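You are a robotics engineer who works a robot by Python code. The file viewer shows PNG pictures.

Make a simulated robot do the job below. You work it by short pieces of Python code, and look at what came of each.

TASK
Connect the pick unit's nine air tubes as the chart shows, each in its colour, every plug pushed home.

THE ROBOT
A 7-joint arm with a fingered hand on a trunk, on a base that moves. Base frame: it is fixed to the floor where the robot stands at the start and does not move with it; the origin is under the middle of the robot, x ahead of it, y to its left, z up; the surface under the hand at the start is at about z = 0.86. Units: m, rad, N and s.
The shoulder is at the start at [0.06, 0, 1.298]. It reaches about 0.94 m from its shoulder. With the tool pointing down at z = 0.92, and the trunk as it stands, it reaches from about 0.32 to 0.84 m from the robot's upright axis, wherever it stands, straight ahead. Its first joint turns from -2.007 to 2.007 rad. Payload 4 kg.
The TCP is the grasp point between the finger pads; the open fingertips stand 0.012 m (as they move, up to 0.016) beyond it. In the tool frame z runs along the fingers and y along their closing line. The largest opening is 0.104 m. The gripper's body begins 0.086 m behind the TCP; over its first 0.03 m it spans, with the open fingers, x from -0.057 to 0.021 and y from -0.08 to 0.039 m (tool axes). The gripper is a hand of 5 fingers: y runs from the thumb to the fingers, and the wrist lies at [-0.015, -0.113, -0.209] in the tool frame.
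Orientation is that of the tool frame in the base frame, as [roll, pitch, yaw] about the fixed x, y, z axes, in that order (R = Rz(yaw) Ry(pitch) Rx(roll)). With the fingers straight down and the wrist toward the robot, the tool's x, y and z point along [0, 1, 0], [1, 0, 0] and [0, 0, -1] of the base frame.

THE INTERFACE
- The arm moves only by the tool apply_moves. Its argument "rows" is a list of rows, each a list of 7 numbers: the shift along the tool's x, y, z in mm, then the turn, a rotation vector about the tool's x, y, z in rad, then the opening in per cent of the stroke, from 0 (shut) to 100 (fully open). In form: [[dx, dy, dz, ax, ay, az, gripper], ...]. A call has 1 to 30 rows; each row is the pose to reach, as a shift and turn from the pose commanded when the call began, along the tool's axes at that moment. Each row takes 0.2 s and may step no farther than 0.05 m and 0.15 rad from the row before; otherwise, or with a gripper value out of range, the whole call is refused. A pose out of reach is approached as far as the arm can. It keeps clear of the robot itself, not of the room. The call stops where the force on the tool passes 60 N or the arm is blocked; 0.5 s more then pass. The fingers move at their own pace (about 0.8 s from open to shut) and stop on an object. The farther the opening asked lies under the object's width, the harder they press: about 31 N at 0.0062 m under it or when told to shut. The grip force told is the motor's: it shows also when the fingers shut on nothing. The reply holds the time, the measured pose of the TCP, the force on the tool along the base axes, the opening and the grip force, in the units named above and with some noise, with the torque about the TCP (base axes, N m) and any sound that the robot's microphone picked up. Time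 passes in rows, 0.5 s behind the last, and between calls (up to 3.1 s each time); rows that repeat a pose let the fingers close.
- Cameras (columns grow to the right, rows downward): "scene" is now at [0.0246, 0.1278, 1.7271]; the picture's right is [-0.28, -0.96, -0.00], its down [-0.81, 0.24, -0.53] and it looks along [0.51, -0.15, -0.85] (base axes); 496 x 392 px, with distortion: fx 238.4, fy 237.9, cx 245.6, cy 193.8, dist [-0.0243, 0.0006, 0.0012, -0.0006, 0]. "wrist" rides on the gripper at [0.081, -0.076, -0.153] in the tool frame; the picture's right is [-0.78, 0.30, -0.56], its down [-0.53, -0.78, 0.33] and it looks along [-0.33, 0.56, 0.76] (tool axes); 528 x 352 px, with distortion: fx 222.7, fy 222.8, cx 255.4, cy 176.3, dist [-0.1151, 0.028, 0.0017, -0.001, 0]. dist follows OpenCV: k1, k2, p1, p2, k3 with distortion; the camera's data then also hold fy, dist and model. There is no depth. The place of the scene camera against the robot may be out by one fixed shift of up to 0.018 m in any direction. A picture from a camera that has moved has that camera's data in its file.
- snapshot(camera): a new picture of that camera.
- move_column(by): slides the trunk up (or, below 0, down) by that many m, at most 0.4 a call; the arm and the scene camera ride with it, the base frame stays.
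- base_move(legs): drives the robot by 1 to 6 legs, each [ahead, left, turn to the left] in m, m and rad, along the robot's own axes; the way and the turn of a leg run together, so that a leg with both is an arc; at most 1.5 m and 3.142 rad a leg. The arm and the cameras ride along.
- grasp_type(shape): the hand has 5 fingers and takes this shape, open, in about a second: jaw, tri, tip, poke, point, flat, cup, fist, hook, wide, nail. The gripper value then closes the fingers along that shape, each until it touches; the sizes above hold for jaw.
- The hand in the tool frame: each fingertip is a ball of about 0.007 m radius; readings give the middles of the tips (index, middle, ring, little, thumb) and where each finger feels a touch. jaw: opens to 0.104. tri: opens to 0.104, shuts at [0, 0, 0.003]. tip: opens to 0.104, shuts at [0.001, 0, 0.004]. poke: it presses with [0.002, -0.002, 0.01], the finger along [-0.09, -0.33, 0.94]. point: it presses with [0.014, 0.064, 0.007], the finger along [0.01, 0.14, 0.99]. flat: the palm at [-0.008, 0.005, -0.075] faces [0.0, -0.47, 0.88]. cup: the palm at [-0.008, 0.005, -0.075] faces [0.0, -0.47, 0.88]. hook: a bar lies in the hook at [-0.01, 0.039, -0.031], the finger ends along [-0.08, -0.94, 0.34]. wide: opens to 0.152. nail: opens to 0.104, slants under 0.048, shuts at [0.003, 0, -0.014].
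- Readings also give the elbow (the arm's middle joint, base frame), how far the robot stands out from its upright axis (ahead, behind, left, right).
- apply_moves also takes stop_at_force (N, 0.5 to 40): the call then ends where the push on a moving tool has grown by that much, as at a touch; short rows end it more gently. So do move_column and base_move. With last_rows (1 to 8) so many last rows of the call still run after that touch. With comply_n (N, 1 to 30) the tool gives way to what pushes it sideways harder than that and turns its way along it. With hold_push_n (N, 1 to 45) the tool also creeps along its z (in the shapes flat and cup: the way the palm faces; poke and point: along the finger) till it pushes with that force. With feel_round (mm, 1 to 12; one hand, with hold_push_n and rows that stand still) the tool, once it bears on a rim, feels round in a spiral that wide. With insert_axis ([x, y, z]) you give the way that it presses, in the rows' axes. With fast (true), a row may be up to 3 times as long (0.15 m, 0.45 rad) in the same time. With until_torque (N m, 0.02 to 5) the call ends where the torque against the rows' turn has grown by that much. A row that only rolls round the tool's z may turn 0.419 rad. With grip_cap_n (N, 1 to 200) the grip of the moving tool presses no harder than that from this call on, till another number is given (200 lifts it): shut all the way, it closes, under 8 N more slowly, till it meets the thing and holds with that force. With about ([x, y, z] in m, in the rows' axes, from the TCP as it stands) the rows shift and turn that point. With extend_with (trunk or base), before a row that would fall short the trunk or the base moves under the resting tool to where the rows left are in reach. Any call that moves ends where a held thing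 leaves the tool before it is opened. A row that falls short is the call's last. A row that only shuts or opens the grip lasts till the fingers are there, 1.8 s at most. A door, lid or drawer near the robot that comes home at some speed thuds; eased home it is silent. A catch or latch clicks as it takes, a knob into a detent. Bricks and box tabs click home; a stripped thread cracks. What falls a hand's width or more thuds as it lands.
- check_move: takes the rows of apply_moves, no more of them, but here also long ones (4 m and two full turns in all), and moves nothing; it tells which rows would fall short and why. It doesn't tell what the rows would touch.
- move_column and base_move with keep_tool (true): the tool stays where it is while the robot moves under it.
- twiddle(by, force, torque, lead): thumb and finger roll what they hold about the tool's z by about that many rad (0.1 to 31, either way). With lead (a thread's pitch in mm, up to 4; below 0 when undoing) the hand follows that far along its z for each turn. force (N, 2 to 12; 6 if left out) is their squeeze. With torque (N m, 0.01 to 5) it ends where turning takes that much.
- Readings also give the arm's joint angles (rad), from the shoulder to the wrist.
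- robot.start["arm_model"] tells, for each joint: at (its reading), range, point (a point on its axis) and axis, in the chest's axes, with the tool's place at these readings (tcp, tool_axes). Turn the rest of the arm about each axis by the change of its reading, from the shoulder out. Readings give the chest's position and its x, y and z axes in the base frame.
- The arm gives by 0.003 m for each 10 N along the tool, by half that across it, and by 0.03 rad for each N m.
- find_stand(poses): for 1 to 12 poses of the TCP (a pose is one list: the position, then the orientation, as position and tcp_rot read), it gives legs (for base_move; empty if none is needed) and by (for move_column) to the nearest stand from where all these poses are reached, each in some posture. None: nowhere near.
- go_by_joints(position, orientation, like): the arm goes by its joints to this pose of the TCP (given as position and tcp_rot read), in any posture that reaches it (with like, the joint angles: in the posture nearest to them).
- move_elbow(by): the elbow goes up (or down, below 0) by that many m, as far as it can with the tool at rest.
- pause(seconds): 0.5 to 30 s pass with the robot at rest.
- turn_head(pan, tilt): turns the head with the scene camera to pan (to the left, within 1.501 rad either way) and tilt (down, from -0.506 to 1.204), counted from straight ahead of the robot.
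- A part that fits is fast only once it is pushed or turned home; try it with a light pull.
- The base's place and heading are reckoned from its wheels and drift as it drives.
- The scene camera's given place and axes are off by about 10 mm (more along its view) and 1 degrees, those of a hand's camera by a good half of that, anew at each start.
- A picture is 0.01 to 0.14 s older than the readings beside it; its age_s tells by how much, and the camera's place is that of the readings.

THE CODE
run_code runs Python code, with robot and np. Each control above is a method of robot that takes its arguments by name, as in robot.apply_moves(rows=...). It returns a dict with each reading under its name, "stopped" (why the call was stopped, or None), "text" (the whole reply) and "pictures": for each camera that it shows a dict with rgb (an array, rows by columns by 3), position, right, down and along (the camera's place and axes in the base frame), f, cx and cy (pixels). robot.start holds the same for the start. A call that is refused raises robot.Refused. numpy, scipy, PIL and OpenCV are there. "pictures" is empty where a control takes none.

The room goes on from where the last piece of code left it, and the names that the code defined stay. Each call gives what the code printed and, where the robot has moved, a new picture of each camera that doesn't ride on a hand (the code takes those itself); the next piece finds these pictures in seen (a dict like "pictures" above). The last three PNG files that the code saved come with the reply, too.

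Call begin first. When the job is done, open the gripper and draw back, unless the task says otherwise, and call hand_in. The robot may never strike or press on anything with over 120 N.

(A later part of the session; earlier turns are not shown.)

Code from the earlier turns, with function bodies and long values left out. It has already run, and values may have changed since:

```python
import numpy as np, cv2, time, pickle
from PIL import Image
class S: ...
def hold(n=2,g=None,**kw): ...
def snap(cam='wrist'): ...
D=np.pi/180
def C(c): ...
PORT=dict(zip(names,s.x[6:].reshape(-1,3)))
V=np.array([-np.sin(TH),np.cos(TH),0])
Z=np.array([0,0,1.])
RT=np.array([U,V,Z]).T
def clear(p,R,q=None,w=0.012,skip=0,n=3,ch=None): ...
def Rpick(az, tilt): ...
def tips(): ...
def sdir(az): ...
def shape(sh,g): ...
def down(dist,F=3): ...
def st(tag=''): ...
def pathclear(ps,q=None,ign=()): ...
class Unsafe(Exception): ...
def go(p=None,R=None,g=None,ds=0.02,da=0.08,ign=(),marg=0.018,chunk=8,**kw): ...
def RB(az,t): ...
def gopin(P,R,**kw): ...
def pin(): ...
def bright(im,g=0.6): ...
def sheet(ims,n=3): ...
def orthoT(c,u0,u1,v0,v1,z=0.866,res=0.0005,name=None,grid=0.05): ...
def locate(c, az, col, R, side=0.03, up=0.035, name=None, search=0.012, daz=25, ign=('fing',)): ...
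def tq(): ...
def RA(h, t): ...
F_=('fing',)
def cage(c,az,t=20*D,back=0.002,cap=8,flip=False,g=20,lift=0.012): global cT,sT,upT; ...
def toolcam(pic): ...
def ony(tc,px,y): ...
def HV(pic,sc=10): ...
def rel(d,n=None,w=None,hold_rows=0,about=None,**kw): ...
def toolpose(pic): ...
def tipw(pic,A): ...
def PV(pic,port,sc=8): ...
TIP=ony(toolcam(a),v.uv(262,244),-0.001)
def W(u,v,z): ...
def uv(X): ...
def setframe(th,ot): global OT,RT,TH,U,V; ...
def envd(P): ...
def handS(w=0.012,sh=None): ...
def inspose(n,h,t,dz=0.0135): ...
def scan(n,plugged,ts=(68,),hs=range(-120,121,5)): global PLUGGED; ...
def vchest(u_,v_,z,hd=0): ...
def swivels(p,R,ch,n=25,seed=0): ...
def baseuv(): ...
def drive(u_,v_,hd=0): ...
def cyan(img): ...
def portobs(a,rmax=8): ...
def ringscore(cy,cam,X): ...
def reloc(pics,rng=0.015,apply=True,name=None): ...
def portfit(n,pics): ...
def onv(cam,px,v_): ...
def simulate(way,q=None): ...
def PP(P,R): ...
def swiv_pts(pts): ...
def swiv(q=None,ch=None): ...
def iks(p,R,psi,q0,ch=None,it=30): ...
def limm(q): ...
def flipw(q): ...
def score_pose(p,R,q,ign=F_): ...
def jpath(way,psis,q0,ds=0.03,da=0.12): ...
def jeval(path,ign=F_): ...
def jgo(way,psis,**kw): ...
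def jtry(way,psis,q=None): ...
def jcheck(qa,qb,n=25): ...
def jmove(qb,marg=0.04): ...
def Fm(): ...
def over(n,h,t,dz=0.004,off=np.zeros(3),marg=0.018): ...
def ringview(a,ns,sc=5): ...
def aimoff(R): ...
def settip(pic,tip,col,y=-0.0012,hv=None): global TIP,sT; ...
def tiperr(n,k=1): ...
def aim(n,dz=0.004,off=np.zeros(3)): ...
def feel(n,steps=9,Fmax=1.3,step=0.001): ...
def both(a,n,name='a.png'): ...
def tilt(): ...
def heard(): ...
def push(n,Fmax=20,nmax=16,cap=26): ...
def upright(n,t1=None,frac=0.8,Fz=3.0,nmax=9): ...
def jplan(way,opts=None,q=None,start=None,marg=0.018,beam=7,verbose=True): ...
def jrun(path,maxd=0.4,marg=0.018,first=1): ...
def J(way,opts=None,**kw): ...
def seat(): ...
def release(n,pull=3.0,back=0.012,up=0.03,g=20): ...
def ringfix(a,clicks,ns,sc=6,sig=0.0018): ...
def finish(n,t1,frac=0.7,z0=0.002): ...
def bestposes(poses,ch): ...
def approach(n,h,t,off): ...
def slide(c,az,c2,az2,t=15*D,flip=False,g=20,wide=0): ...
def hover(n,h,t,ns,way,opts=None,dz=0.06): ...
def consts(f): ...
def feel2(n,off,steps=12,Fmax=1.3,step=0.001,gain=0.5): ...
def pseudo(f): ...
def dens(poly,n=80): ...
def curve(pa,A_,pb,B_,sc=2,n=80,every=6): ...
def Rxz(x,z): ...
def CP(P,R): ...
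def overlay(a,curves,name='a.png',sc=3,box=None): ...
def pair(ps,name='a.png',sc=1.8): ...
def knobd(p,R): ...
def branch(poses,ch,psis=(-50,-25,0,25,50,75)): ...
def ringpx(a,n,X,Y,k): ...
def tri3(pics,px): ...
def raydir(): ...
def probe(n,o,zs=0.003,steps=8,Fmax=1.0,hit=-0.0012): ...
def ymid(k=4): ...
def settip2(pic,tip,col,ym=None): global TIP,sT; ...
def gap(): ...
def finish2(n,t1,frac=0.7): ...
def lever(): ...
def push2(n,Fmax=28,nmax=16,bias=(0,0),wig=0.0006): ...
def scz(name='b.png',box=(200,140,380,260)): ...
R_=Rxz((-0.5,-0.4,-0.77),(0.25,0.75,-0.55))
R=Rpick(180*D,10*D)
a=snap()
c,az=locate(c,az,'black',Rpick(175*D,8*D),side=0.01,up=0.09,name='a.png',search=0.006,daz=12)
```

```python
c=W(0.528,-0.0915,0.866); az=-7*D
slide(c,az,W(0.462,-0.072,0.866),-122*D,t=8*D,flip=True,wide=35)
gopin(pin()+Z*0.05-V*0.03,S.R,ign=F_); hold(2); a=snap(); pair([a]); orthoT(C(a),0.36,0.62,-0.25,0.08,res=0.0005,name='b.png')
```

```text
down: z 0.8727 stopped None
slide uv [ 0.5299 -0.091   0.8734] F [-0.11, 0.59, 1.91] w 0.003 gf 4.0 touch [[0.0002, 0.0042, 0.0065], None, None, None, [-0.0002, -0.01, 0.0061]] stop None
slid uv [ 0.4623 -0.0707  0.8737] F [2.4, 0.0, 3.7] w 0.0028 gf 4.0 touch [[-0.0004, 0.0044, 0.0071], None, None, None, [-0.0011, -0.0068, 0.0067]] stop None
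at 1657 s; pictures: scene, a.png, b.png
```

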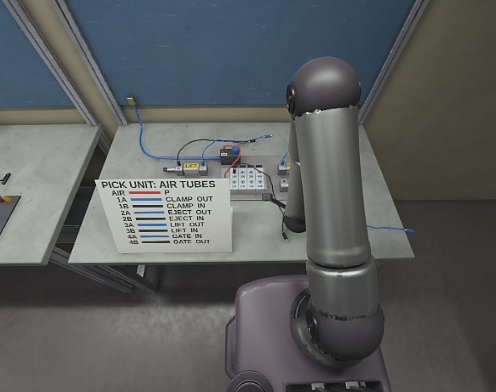

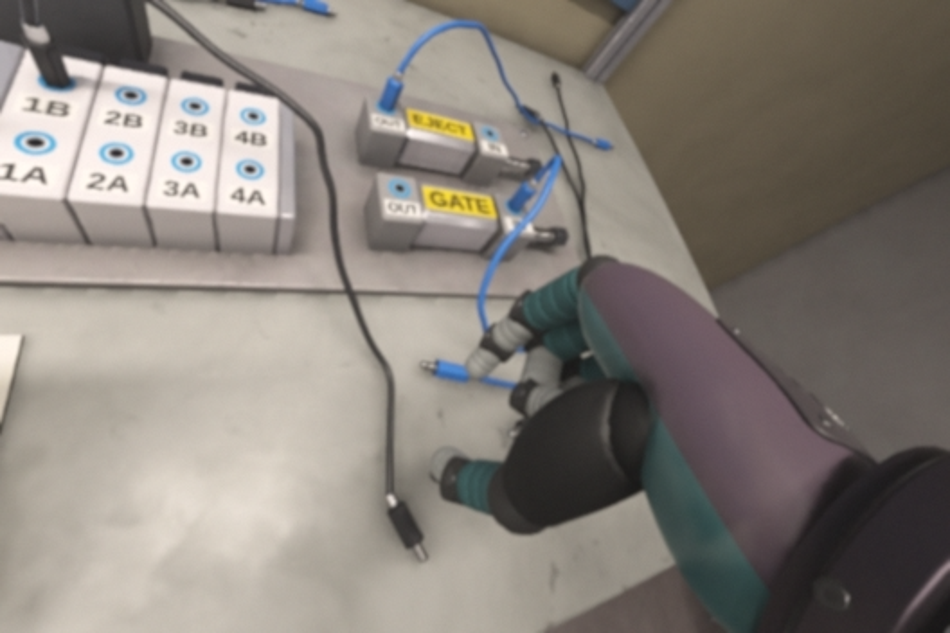

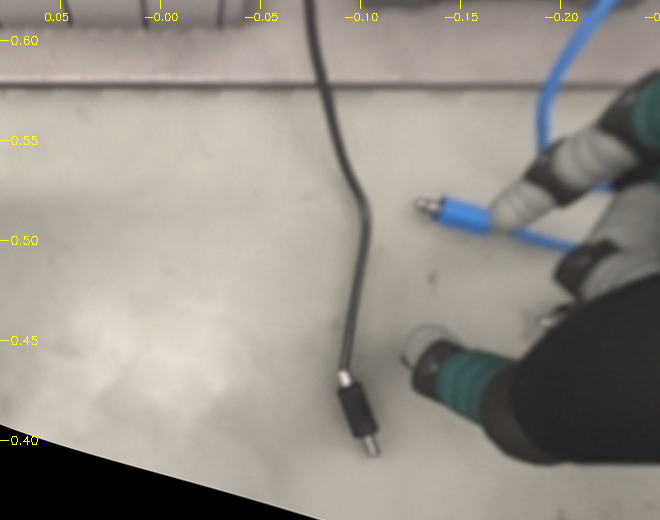

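```python
for su,sv in ((0.2,-0.1),(0.24,-0.1),(0.24,-0.16),(0.24,-0.04)):
    print(su,sv,bestposes([inspose('CI',38,71),inspose('CI',41,71),inspose('CI',41,74,0.06)],vchest(su+0.006,sv,1.308)))
for h in (36,38,40,42,44):
    print(h,[clear(*inspose('CI',h,t),n=3) for t in (71,)], clear(*inspose('CI',h,74,0.03),n=2))
branch([inspose('CI',41,71),inspose('CI',41,74,0.06),PP(W(0.70,0.2,1.16),RA(40*D,62*D)),PP(W(0.70,-0.02,1.12),RA(35*D,62*D))],vchest(0.246,-0.1,1.308),psis=(0,20,40,60,80))
```

```text
0.2 -0.1 ['0:0 20:16 40:31 60:37 80:37', '0:9 20:24 40:34 60:34 80:34', '0:10 20:21 40:30 60:38 80:44']
0.24 -0.1 ['0:8 20:26 40:37 60:37 80:37', '0:17 20:34 40:34 60:34 80:34', '0:16 20:28 40:37 60:46 80:48']
0.24 -0.16 ['0:0 20:19 40:37 60:37 80:37', '0:8 20:28 40:34 60:34 80:34', '0:10 20:23 40:35 60:45 80:49']
0.24 -0.04 ['0:18 20:33 40:37 60:37 80:37', '0:27 20:34 40:34 60:34 80:34', '0:22 20:32 40:38 60:44 80:46']
36 [[(0.0048, 'clamp', 'h11'), (0.0072, 'gusset', 'h58'), (0.0121, 'foot', 'h58')]] [(0.0095, 'gusset', 'h58'), (0.0197, 'foot', 'h58')]
38 [[(0.0048, 'clamp', 'h11'), (0.0111, 'plate', 'h58'), (0.0129, 'foot', 'h58')]] [(0.0159, 'gusset', 'h58'), (0.0167, 'plate', 'h58')]
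40 [[(0.0048, 'clamp', 'h3'), (0.0078, 'plate', 'h58'), (0.0148, 'foot', 'h58')]] [(0.0141, 'plate', 'h58'), (0.0206, 'manif', 'h58')]
42 [[(0.0047, 'clamp', 'h3'), (0.0054, 'plate', 'h58'), (0.0148, 'rodC', 'h2')]] [(0.0123, 'plate', 'h58'), (0.0141, 'manif', 'h58')]
44 [[(0.0041, 'plate', 'h58'), (0.0047, 'clamp', 'h3'), (0.0087, 'manif', 'h58')]] [(0.0076, 'manif', 'h58'), (0.0115, 'plate', 'h58')]
  0:0.72/0.40(-0.7,-1.3,-1.3) 20:0.90/0.56(-0.8,-1.1,-1.6) 40:0.96/0.68(-1.0,-0.9,-1.7) 60:0.96/0.78(-1.1,-0.7,-1.9) 80:0.80/0.80(-1.1,-0.4,-2.2)
  0:0.69/0.39(-0.7,-1.3,-1.4) 20:0.87/0.54(-0.8,-1.1,-1.6) 40:0.87/0.65(-0.9,-0.9,-1.8) 60:0.87/0.73(-1.0,-0.7,-2.0) 80:0.74/0.73(-1.0,-0.5,-2.3)
  0:0.60/0.60(-1.3,-1.0,-0.8) 20:0.60/0.60(-1.4,-0.7,-0.9) 40:0.60/0.60(-1.6,-0.4,-0.9) 60:0.60/0.56(-2.0,-0.1,-0.7) 80:0.60/0.60(1.9,-0.2,1.6)
  0:0.57/0.57(-1.7,-1.2,-0.9) 20:0.57/0.57(-2.0,-0.9,-0.8) 40:0.56/0.49(-2.3,-0.7,-0.6) 60:-0.00/0.03(-2.9,-0.5,-0.2) 80:0.14/0.29(2.7,-0.5,0.4)
at 1657 s; pictures: none, as the robot has not moved
```

```python
c=W(0.415,-0.099,0.866); az=202*D; R=Rpick(az,12*D)
J([PP(W(0.46,-0.10,1.04),Rpick(110*D,5*D)),PP(W(0.43,-0.09,1.00),R)],[None,(-25,-10,0)]); shape('nail',20)
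c,az=locate(c,az,'black',R,side=0.005,up=0.08,name='a.png'); print(S.q,swiv()/D)
```

```text
plan psi [ -5. -25. -25.] clr (0.0817, 'self', '', 1) lim 0.3 q1 [-0.19  1.05 -0.49  1.73 -2.24 -1.26  0.4 ]
plug uv [ 0.4126 -0.0966  0.866 ] az 201.3 q 0.44
[-0.159  1.182 -0.457  1.702 -2.171 -1.183  0.319] -26.192586395107583
at 1673 s; pictures: scene, a.png
```

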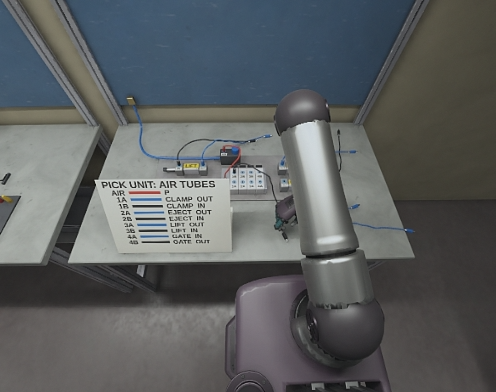

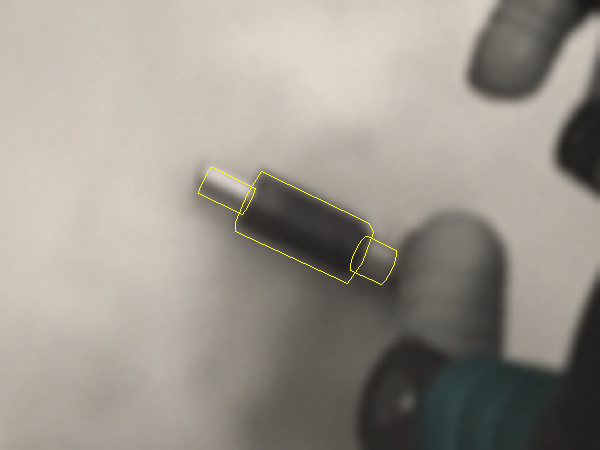

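```python
cage(c,az,t=15*D,back=0.005); seat(); gopin(pin()+Z*0.04,S.R,ign=F_,ds=0.012); hold(2); st(); a=snap(); both(a,'CI'); print(S.q,swiv()/D,S.r['fingertips'])
```

```text
down: z 0.853 stopped [None, None, None, None, [-0.0029, -0.0211, -0.0076]]
  pin z 0.8683846254238741 [None, None, None, None, [-0.0023, -0.0211, -0.0071]]
shut uv [ 0.418  -0.0957  0.8531] F [0.22, 0.81, 3.12] w 0.0088 gf 5.7 touch [[0.0026, 0.0085, -0.0116], None, None, None, [0.002, -0.0081, -0.0129]] stop None
up uv [ 0.418  -0.0957  0.8648] F [0.15, 0.0, 0.05] w 0.0086 gf 7.9 touch [[0.0037, 0.0069, -0.0117], None, None, None, [0.0023, -0.008, -0.013]] stop None
seated uv [ 0.418  -0.0957  0.8648] F [-0.01, -0.05, -0.01] w 0.0062 gf 6.7 touch [[0.0022, 0.0035, -0.0093], None, None, None, [0.0031, -0.0075, -0.0115]] stop None
 uv [ 0.4172 -0.0944  0.9049] F [-0.1, 0.15, -0.34] w 0.0062 gf 6.3 touch [[0.0023, 0.0046, -0.0104], None, None, None, [0.0031, -0.008, -0.0108]] stop None
[-0.169  1.264 -0.457  1.639 -2.159 -1.196  0.361] -27.665082603756503 [[0.0047, 0.009, -0.0137], [-0.0076, -0.0033, -0.0576], [-0.0253, -0.0039, -0.0653], [-0.0369, -0.0053, -0.0699], [0.0023, -0.0122, -0.0155]]
at 1690 s; pictures: scene, a.png
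```

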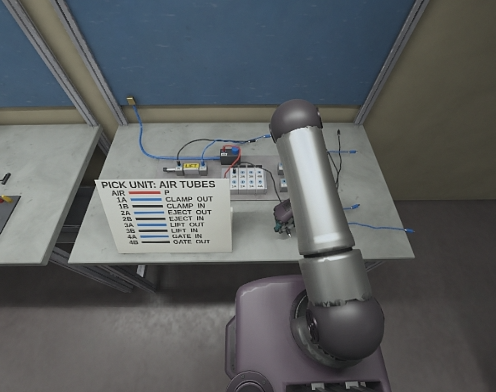

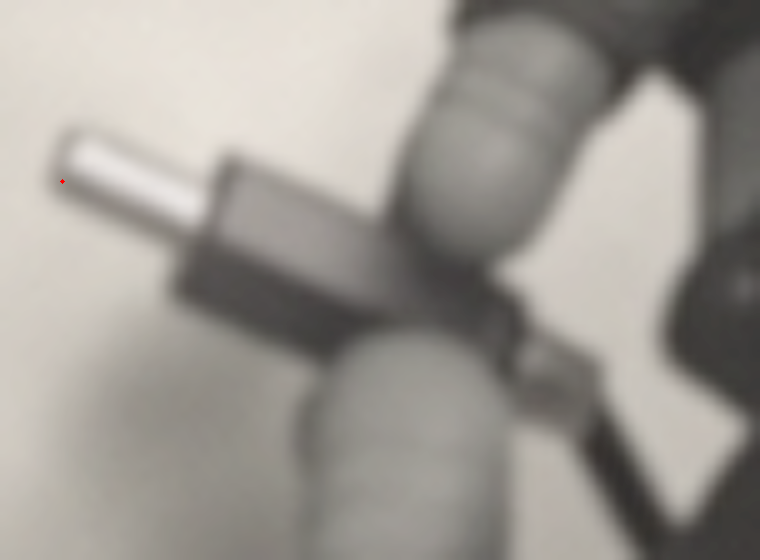

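```python
J([PP(W(0.45,-0.08,1.00),Rpick(201*D,-5*D)),PP(W(0.50,-0.05,1.09),RA(25*D,35*D)),PP(W(0.51,-0.02,1.13),RA(33*D,62*D))],[None,(-10,0),(0,10,20)]); hold(2); st(); b=snap()
drive(0.235,-0.085); hold(2); st(); a=snap(); pair([b,a]); print(S.q,swiv()/D); scz(box=(160,140,340,260))
```

```text
plan psi [-28. -25. -10.  10.] clr (0.0984, 'chart', 'h3', 10) lim 0.6 q1 [ 0.54  0.75  0.26  2.05 -1.84 -1.08 -0.84]
 uv [ 0.522  -0.0125  1.1259] F [0.15, 0.46, -0.13] w 0.0062 gf 5.7 touch [[0.0023, 0.0049, -0.0101], None, None, None, [0.0039, -0.0078, -0.0112]] stop None
base (array([ 0.2395, -0.0843]), np.float64(0.004173083920197995)) None
 uv [ 0.724  -0.0016  1.1246] F [-0.03, -0.33, -0.12] w 0.0063 gf 6.3 touch [[0.0021, 0.0038, -0.0099], None, None, None, [0.0039, -0.0076, -0.0117]] stop None
[ 0.522  0.747  0.236  2.054 -1.833 -1.087 -0.85 ] 9.277916596819344
at 1700 s; pictures: scene, a.png, b.png
```

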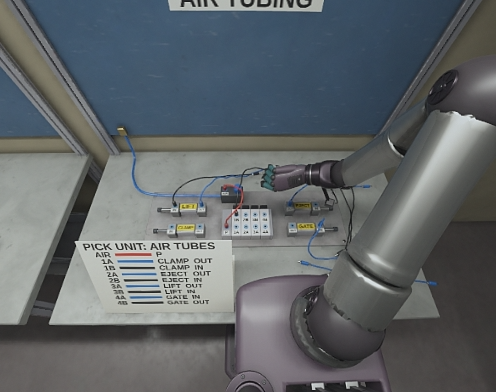

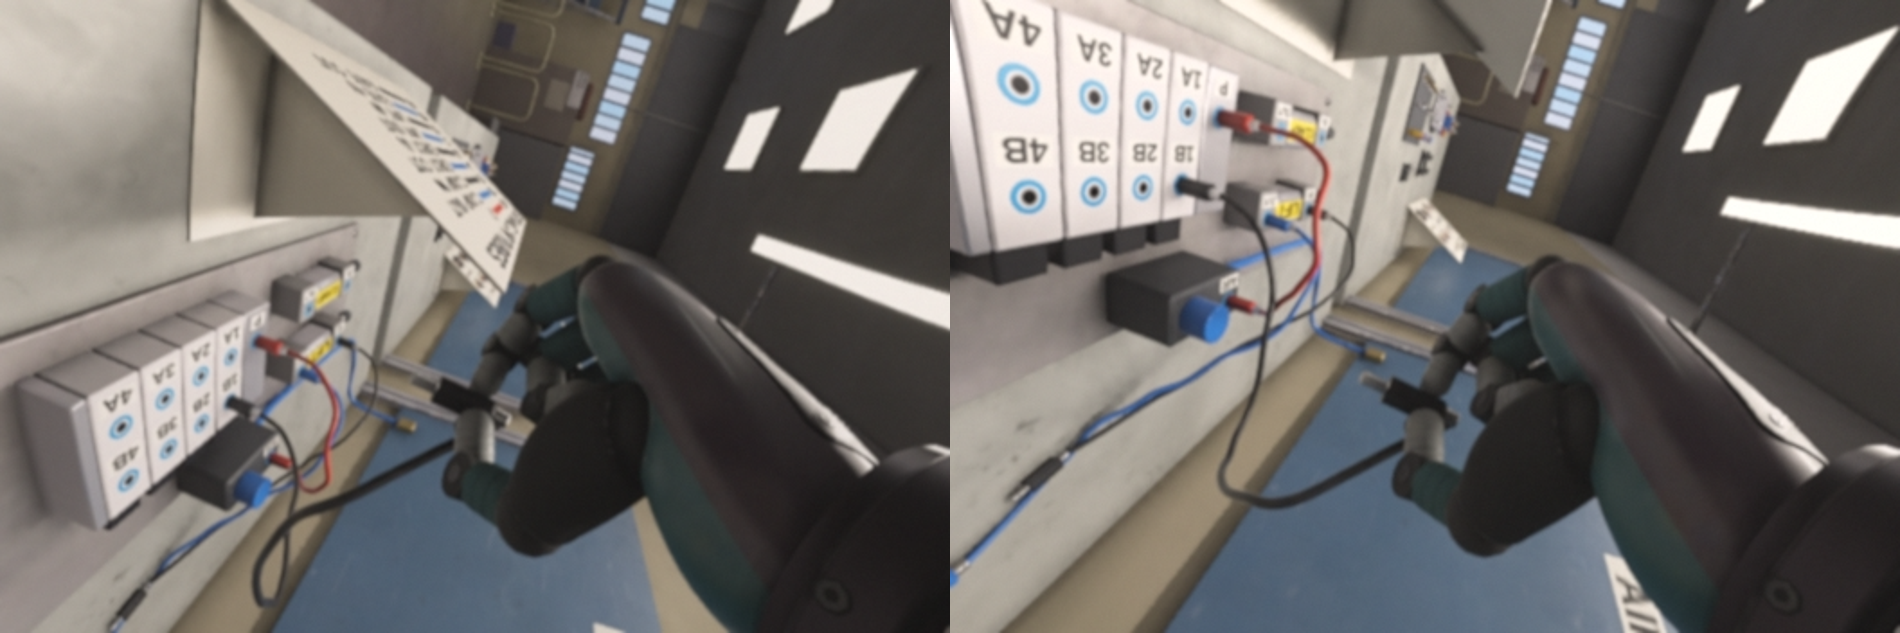

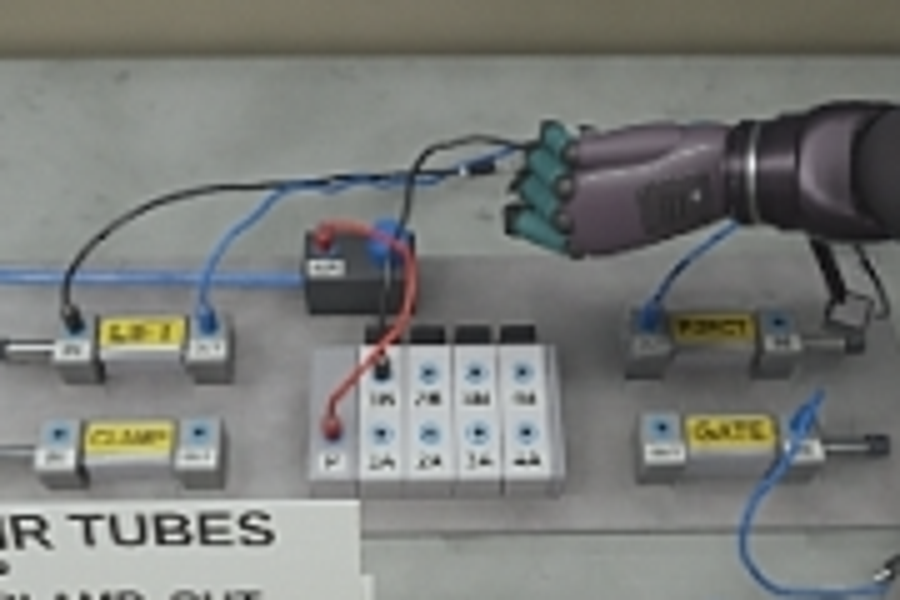

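```python
reloc([a])
J([PP(W(0.70,0.03,1.25),RA(35*D,68*D))],[(0,10,20)]); hold(2); st(); b=snap(); scz(box=(160,120,340,260),name='c.png')
J([PP(W(0.70,0.20,1.24),RA(38*D,68*D)),PP(W(0.69,0.33,1.14),RA(39*D,68*D))],[(10,20,30),(30,40)]); hold(2); st(); a=snap(); pair([b,a]); scz(box=(130,120,310,260))
```

```text
reloc mm,mm,deg [-0.0047  3.0089  0.0742] score 40.4 [['1A', '2A', '2B', '3A', '3B', '4A', '4B', 'CO']]
plan psi [ 9. 10.] clr (0.1786, 'chart', 'h9', 0) lim 0.51 q1 [ 0.61  0.43  0.43  2.14 -1.81 -1.15 -0.67]
 uv [0.7112 0.0379 1.2482] F [0.09, -0.17, -0.24] w 0.0063 gf 6.5 touch [[0.0024, 0.0035, -0.0097], None, None, None, [0.004, -0.0087, -0.0111]] stop None
plan psi [ 9. 20. 30.] clr (0.0932, 'chart', 'h58', 9) lim 0.49 q1 [-0.05  0.94  0.65  1.92 -1.   -0.63 -1.31]
 uv [0.7004 0.3392 1.1379] F [-0.09, 0.17, 0.01] w 0.004 gf 5.7 touch [[0.0013, 0.0042, -0.0082], None, None, None, [0.0017, -0.0074, -0.0085]] stop None
at 1710 s; pictures: scene, c.png, a.png, b.png
```

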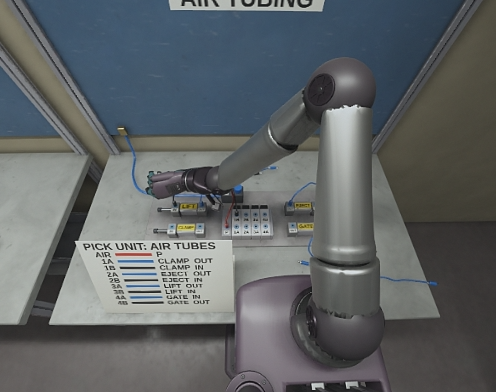

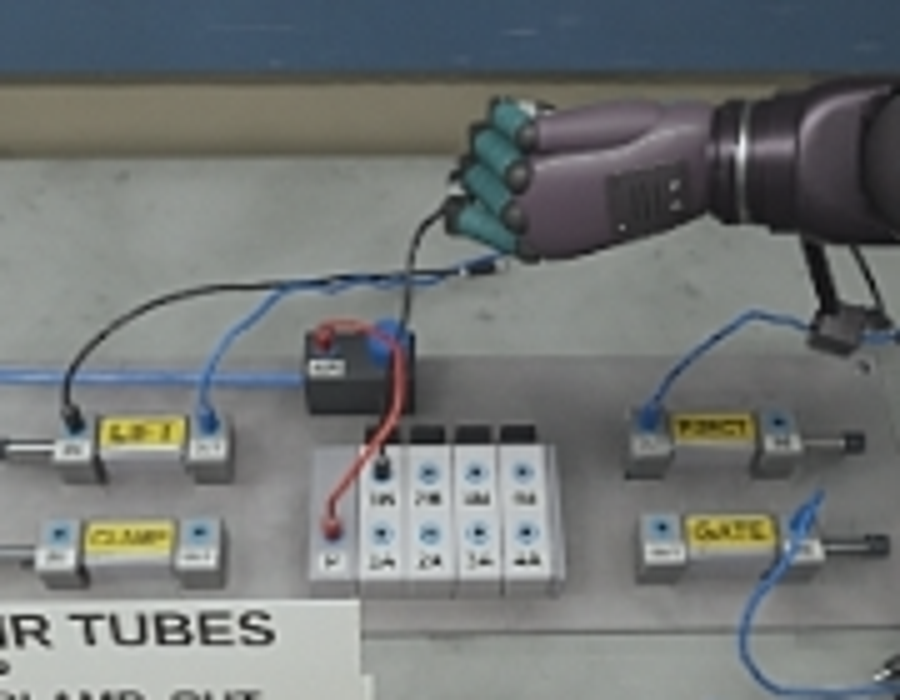

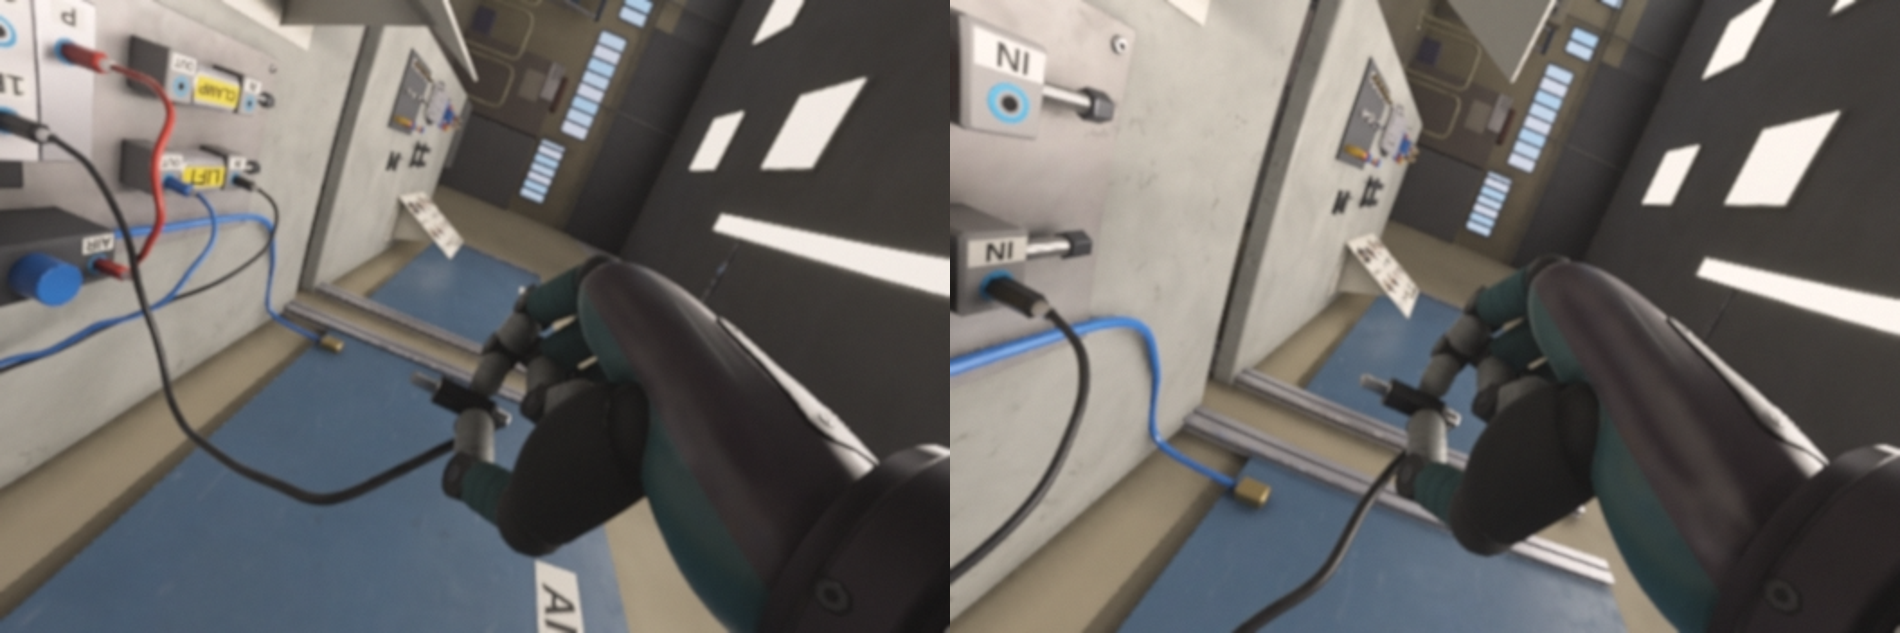

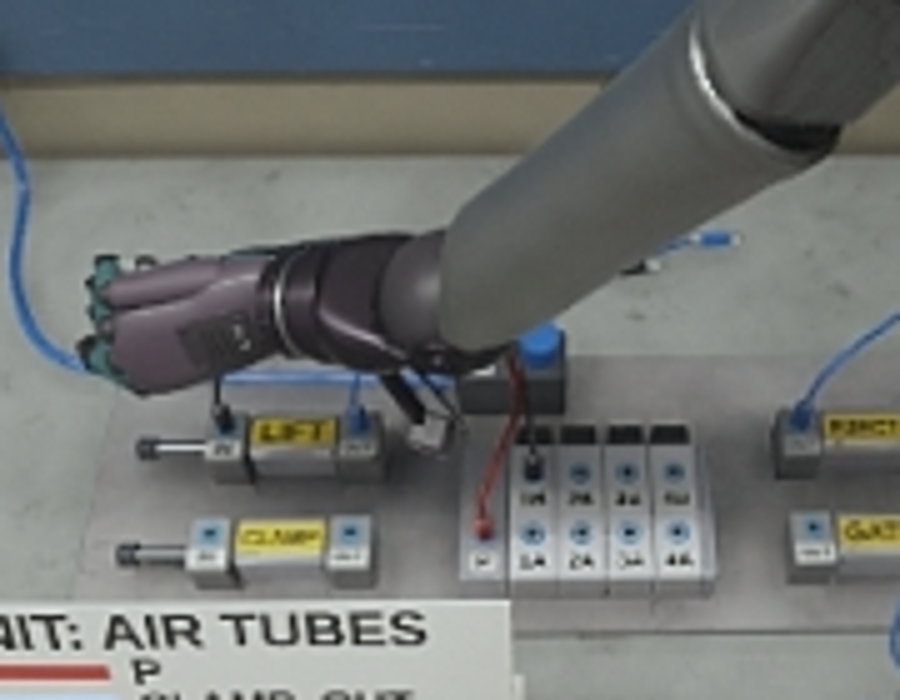

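```python
v1=a
J([PP(W(0.665,0.335,1.06),RA(40*D,62*D))],[(40,50)]); hold(3); v2=snap(); print(clear(S.p,S.R,S.q))
ns=['CI','CO']
a=hover('CI',39.5,71,ns,[],[(50,60)],dz=0.075); v3=a
Image.fromarray(np.vstack([ringview(v,ns,6) for v in (v1,v2,v3)])).save('c.png'); pair([v2,v3],'b.png')
```

```text
plan psi [29. 40.] clr (0.0682, 'chart', 'h57', 2) lim 0.73 q1 [-0.02  1.17  0.72  1.89 -0.95 -0.54 -1.51]
[(0.0642, 'chart', 'h57'), (0.0896, 'gusset', 'h58'), (0.0957, 'plugP', 'h58')]
plan psi [41. 50.] clr (0.0252, 'chart', 'arm1', 2) lim 0.76 q1 [-0.02  1.48  0.69  1.86 -0.92 -0.76 -1.9 ]
 uv [0.6455 0.3465 0.9886] F [0.06, 0.12, -0.14] w 0.004 gf 10.7 touch [[0.001, 0.0054, -0.0072], None, None, None, [0.0017, -0.0082, -0.0085]] stop None
[(0.0288, 'chart', 'arm1'), (0.0343, 'gusset', 'h58'), (0.0419, 'manif', 'h58')] 47
at 1716 s; pictures: scene, a.png, c.png, b.png
```

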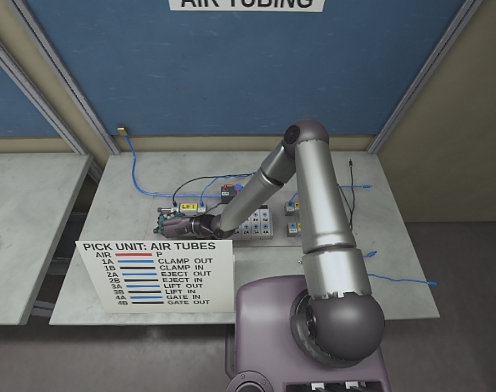

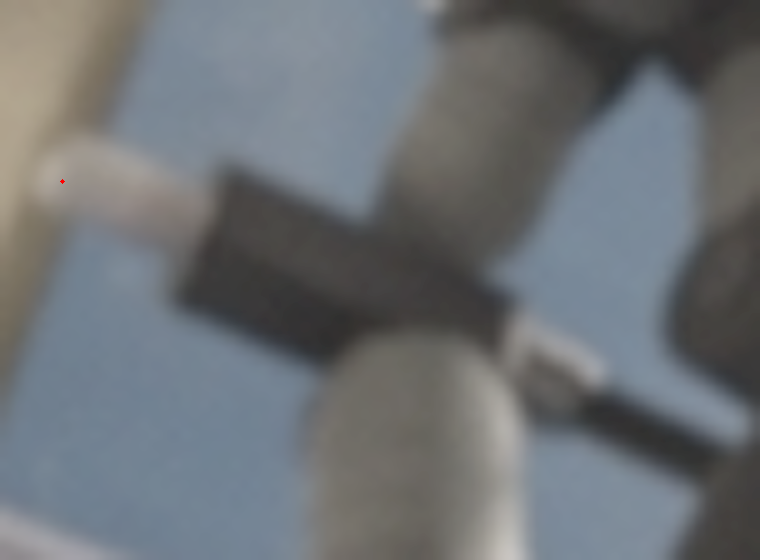

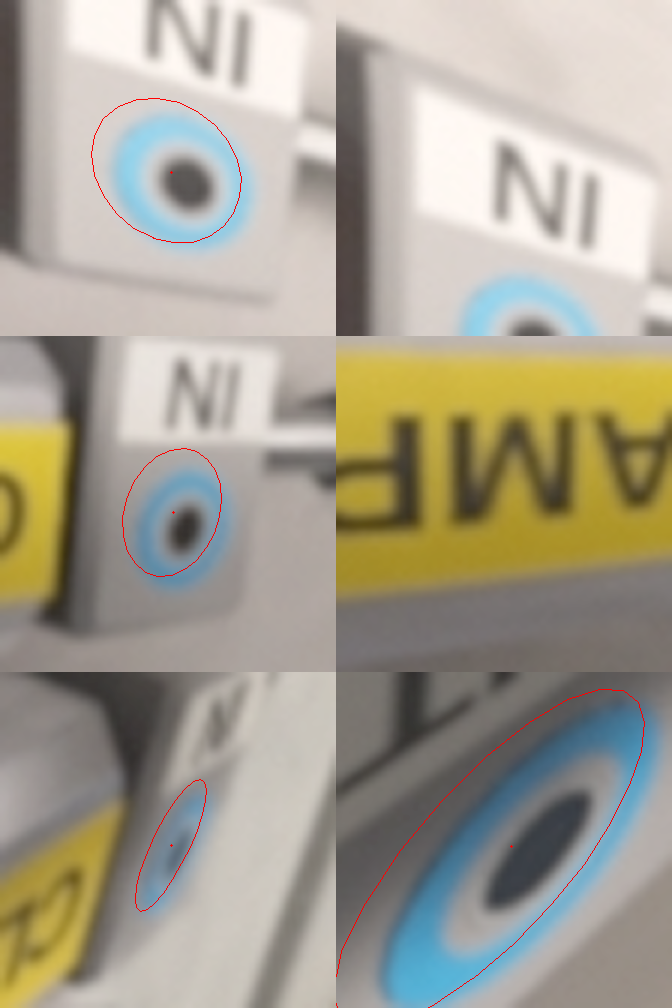

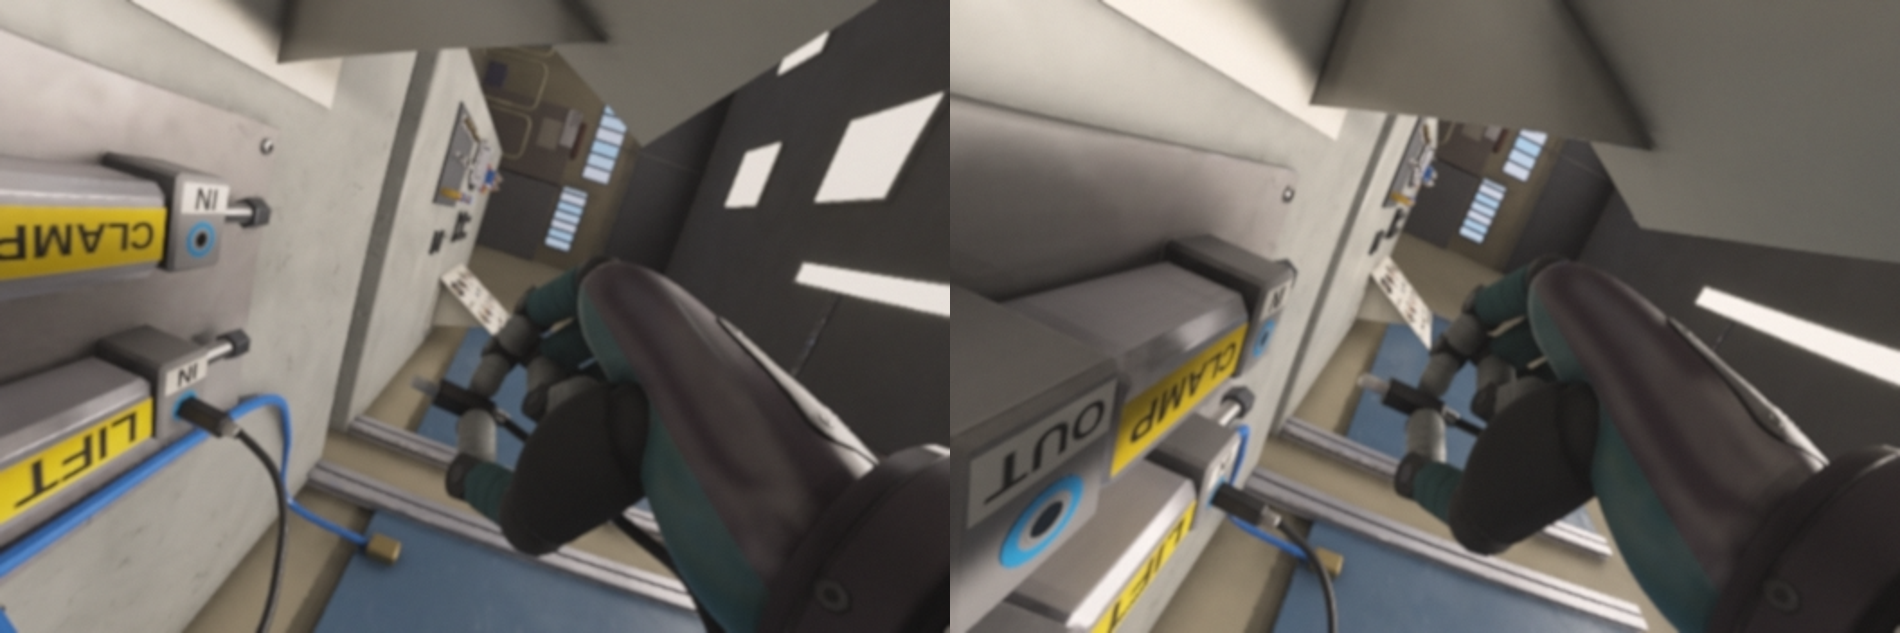

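```python
def trip(n,pics,cl,k=0):
    X,r=tri3(pics,[ringpx(p,n,*o,k) for p,o in zip(pics,cl)]); print(n,'off',((X-PORT[n])@RT*1000).round(1),r); return X-PORT[n]
o3=trip('CI',[v1,v2,v3],[(186,184),(184,192),(179,180)])
ringfix(v3,{'CI':(179,180),'CO':(538,178)},ns,sig=0.004)
settip2(v3,(40,163),(592,402))
for t in (70,72,74):
    R=RA(39.5*D,t*D); print(t,clear(PORT['CI']+o3-R@TIP,R,S.q,n=3),clear(PORT['CI']+o3-Z*0.017-R@TIP,R,n=2))
```

```text
CI off [1.3 1.2 0.8] [array([-0. ,  0.6]), array([ 0.1, -0.8]), array([-0. ,  0.3])]
offset mm [0.8 0.9 0.8] res [-0.1 -0.2  0.   0.1  0.2  0.3  0.2]
ym -0.0021 TIP [ 0.0321 -0.0018  0.0004] theta 71.1 len 0.0462 axis z -0.0095
70 [(0.0233, 'manif', 'h58'), (0.0234, 'gusset', 'h58'), (0.0248, 'clamp', 'h3')] [(0.0079, 'clamp', 'h3'), (0.0117, 'plate', 'h58')]
72 [(0.0218, 'gusset', 'h58'), (0.0218, 'plate', 'h58'), (0.0229, 'manif', 'h58')] [(0.0065, 'plate', 'h58'), (0.0074, 'clamp', 'h3')]
74 [(0.0162, 'plate', 'h58'), (0.0203, 'gusset', 'h58'), (0.0228, 'manif', 'h58')] [(0.0015, 'plate', 'h58'), (0.007, 'clamp', 'h3')]
at 1717 s; pictures: scene
```

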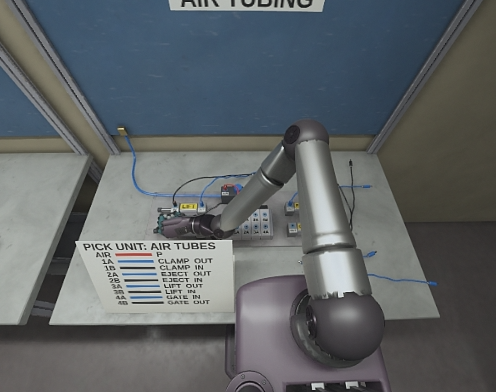

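```python
off=RT@np.array([1.0,1.0,0.])*1e-3; S.n='CI'
a=approach('CI',39.5,71,off); ok,a=probe('CI',off,zs=0.004,steps=10); both(a,'CI'); print(ok,clear(S.p,S.R,S.q))
```

```text
[(0.0242, 'manif', 'h58'), (0.0244, 'gusset', 'h58'), (0.0311, 'clamp', 'h3')]
aim err [-1.  -0.9 -0.8] F0 [ 0.37 -0.3  -0.29]
  feel cmd 3.0 [ 0.2 -0.1  2.2] F [-0.2 -0.2  0.2] gf 11.0 w 0.004
  feel cmd 2.0 [ 0.2 -0.1  2.3] F [-0.2  0.1  0.1] gf 10.9 w 0.004
  feel cmd 1.0 [-0.8  0.3  0.6] F [ 0.1 -0.  -0.1] gf 10.5 w 0.004
  feel cmd 0.0 [-0.8  0.3  0.7] F [ 0.1 -0.2 -0. ] gf 10.7 w 0.004
  feel cmd -1.0 [ 0.1  0.  -1. ] F [ 0.2  0.  -0. ] gf 10.8 w 0.004
  feel cmd -2.0 [ 0.   0.2 -2.1] F [0.5 0.2 0.4] gf 10.9 w 0.0038
  feel cmd -3.0 [ 0.3 -1.4 -3.9] F [-0.   0.9  1.4] gf 10.2 w 0.0026
True [(0.0199, 'clamp', 'h3'), (0.021, 'plate', 'h58'), (0.0214, 'gusset', 'h58')]
at 1730 s; pictures: scene, b.png, a.png
```

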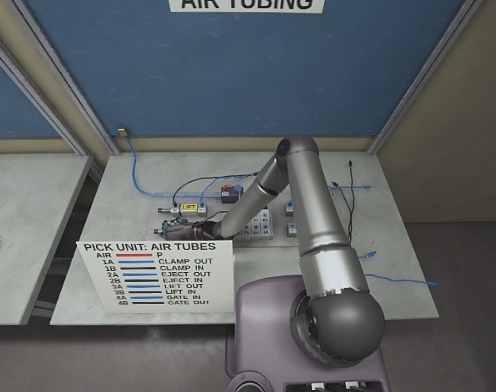

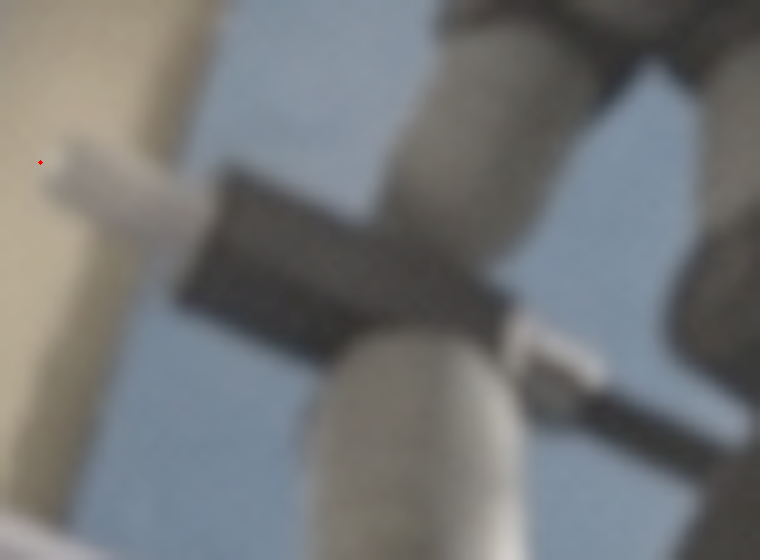

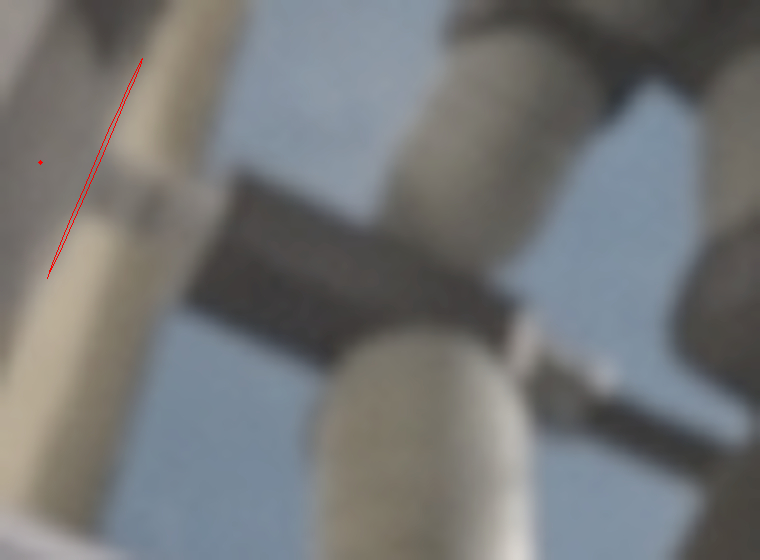

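```python
def finish3(n,t1,frac=0.7,bias=(0,0),Fmax=26):
    upright(n,t1,frac=frac); F=Fm()
    if F[2]>6 or gap()<0.0175 or np.hypot(*F[:2])>6: print('not pushing',F,gap()); return False
    hold(2,0,grip_cap_n=32); push2(n,Fmax=Fmax,bias=bias,wig=0.0005)
    print('  clr',clear(S.p,S.R,S.q,n=2))
    if not S.snapped: print('NO SNAP'); return False
    for k in range(3):
        if Fm()[2]>14: break
        rel(-Z*0.001,hold_rows=3); print('  home?',Fm(),(tiperr(n)[0]@RT*1000).round(1),heard())
    return True
ok=finish3('CI',70); a=snap(); both(a,'CI'); print(ok)
```

```text
upright by [-0.1  0.   0. ] tilt 70.9
  up [ 2.1  0.4 -4. ] F [ 0.4 -0.1  2.5] gf 10.2 w 0.0034 t 70.3
  up [ 1.3 -0.1 -4.5] F [0.3 0.1 2.8] gf 10.3 w 0.0032 t 70.0
  push [ 8.4  9.1 24.9] F [ 0.8 -0.4  5. ] T [-0.06  0.    0.02] thumb x 0.0006 []
  push [ 8.4  9.1 24.9] F [ 0.4 -0.2  4.9] T [-0.05 -0.01  0.  ] thumb x 0.0006 []
  push [ 8.3  9.3 23. ] F [-0.2 -0.2  6.5] T [-0.06  0.05 -0.02] thumb x 0.0006 []
  push [ 8.3  9.7 22.8] F [-0.3 -1.2  8.3] T [-0.07  0.05  0.01] thumb x 0.0006 []
  push [ 7.7  8.2 21.9] F [-1.2 -0.7 11.6] T [-0.05  0.08  0.  ] thumb x 0.0008 []
  push [ 7.5  8.  21.6] F [-1.1  0.4 11.6] T [-0.08  0.1   0.01] thumb x 0.0008 []
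  push [ 7.6  9.4 22. ] F [-0.9  0.6 14.9] T [-0.09  0.11  0.01] thumb x 0.0006 []
  push [ 6.8  9.3 20. ] F [-1.1  0.8 15.6] T [-0.11  0.09  0.02] thumb x -0.0018 []
  push [ 6.8  9.6 19.8] F [-0.5 -1.6 17.6] T [-0.16  0.08  0.01] thumb x -0.0018 []
  push [ 6.9  8.8 19.9] F [-0.9 -1.2 19.1] T [-0.11  0.11  0.01] thumb x -0.0018 []
  push [ 6.7  8.5 18.7] F [ 0.2 -0.3 20.8] T [-0.11  0.14  0.  ] thumb x -0.0026 []
  push [ 6.5  8.3 18.3] F [-0.6  0.4 21.4] T [-0.07  0.17 -0.02] thumb x -0.0026 []
  push [ 6.3  7.9 16.5] F [-1.5  1.  21.1] T [-0.1   0.15  0.  ] thumb x -0.0026 []
  push [ 5.5  8.2 16.6] F [-0.4 -1.7 24. ] T [-0.11  0.14  0.03] thumb x -0.0039 []
  push [ 4.7  7.5 15.6] F [-0.5  1.1 23.4] T [-0.14  0.15 -0.01] thumb x -0.0039 []
  push [ 5.7  7.6 14.5] F [-0.8  1.3 25. ] T [-0.1   0.17  0.01] thumb x -0.0044 []
  clr [(0.008, 'clamp', 'h3'), (0.0115, 'plate', 'h58')]
NO SNAP
False
at 1760 s; pictures: scene, a.png
```

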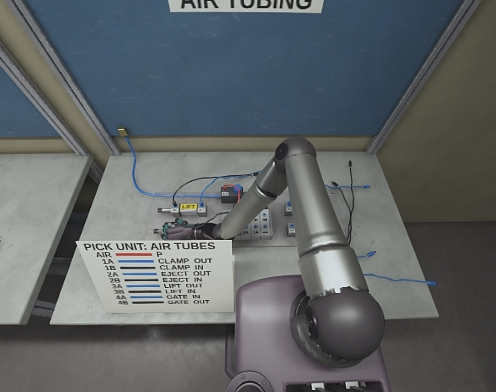

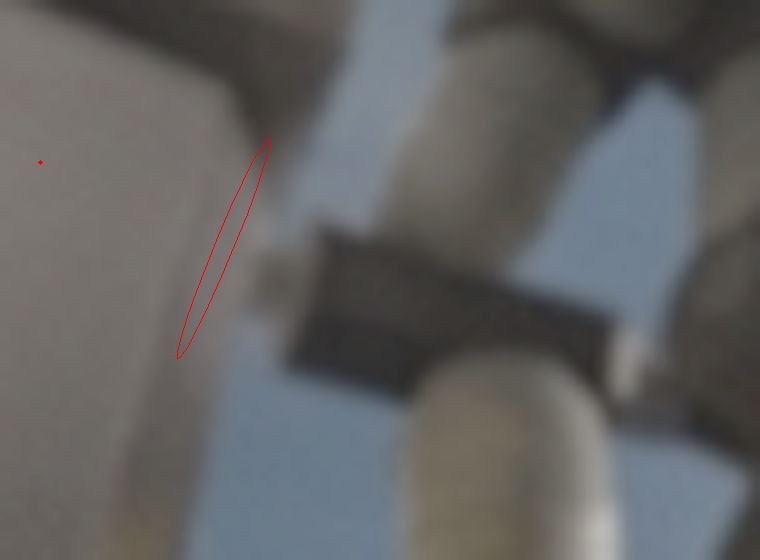

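```python
def tcpe(n): return ((S.p-PORT[n])@RT*1000).round(1)
def unload(n,Ft=2.0):
    for k in range(8):
        F=Fm()
        if F[2]<Ft+1: break
        rel(np.r_[np.clip(F[:2]*0.0003,-0.001,0.001),min(0.003,(F[2]-Ft)*0.00035)],n=1,hold_rows=3); print('  unl',tcpe(n),(Fm()@RT).round(1))
unload('CI'); b=snap(); hold(5,11); hold(2); st(); print(tcpe('CI'),S.r['fingertips']); a=snap()
def both2(ps,n,name='a.png'):
    ims=[]
    for p in ps: both(p,n,name); ims.append(Image.open(name).convert('RGB').copy())
    im=Image.new('RGB',(760*min(2,len(ims)),560*((len(ims)+1)//2)))
    for i,x in enumerate(ims): im.paste(x,(760*(i%2),560*(i//2)))
    im.save(name)
both2([b,a],'CI')
```

```text
unl [ 5.8  7.8 14.5] [-1.7 -1.2 20.6]
  unl [ 5.8  7.6 14.6] [-0.7  0.7 14. ]
  unl [ 4.7  6.5 15.8] [0.2 1.  5.2]
  unl [ 4.7  6.6 15.9] [-0.2  0.1  3.5]
  unl [ 4.7  6.6 15.9] [-0.1 -0.   3. ]
  unl [ 4.5  7.4 17.4] [-0.2  0.2  2.5]
 uv [0.644  0.347  0.9292] F [0.94, -1.18, -0.55] w 0.0123 gf 0.0 touch [None, None, None, None, [0.0036, -0.0091, -0.0084]] stop None
[ 6.3  8.  15.2] [[0.0023, 0.0128, -0.014], [-0.0083, -0.0048, -0.0469], [-0.0247, -0.0071, -0.0549], [-0.0349, -0.0078, -0.0625], [0.0017, -0.0137, -0.0157]]
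at 1769 s; pictures: scene, a.png
```

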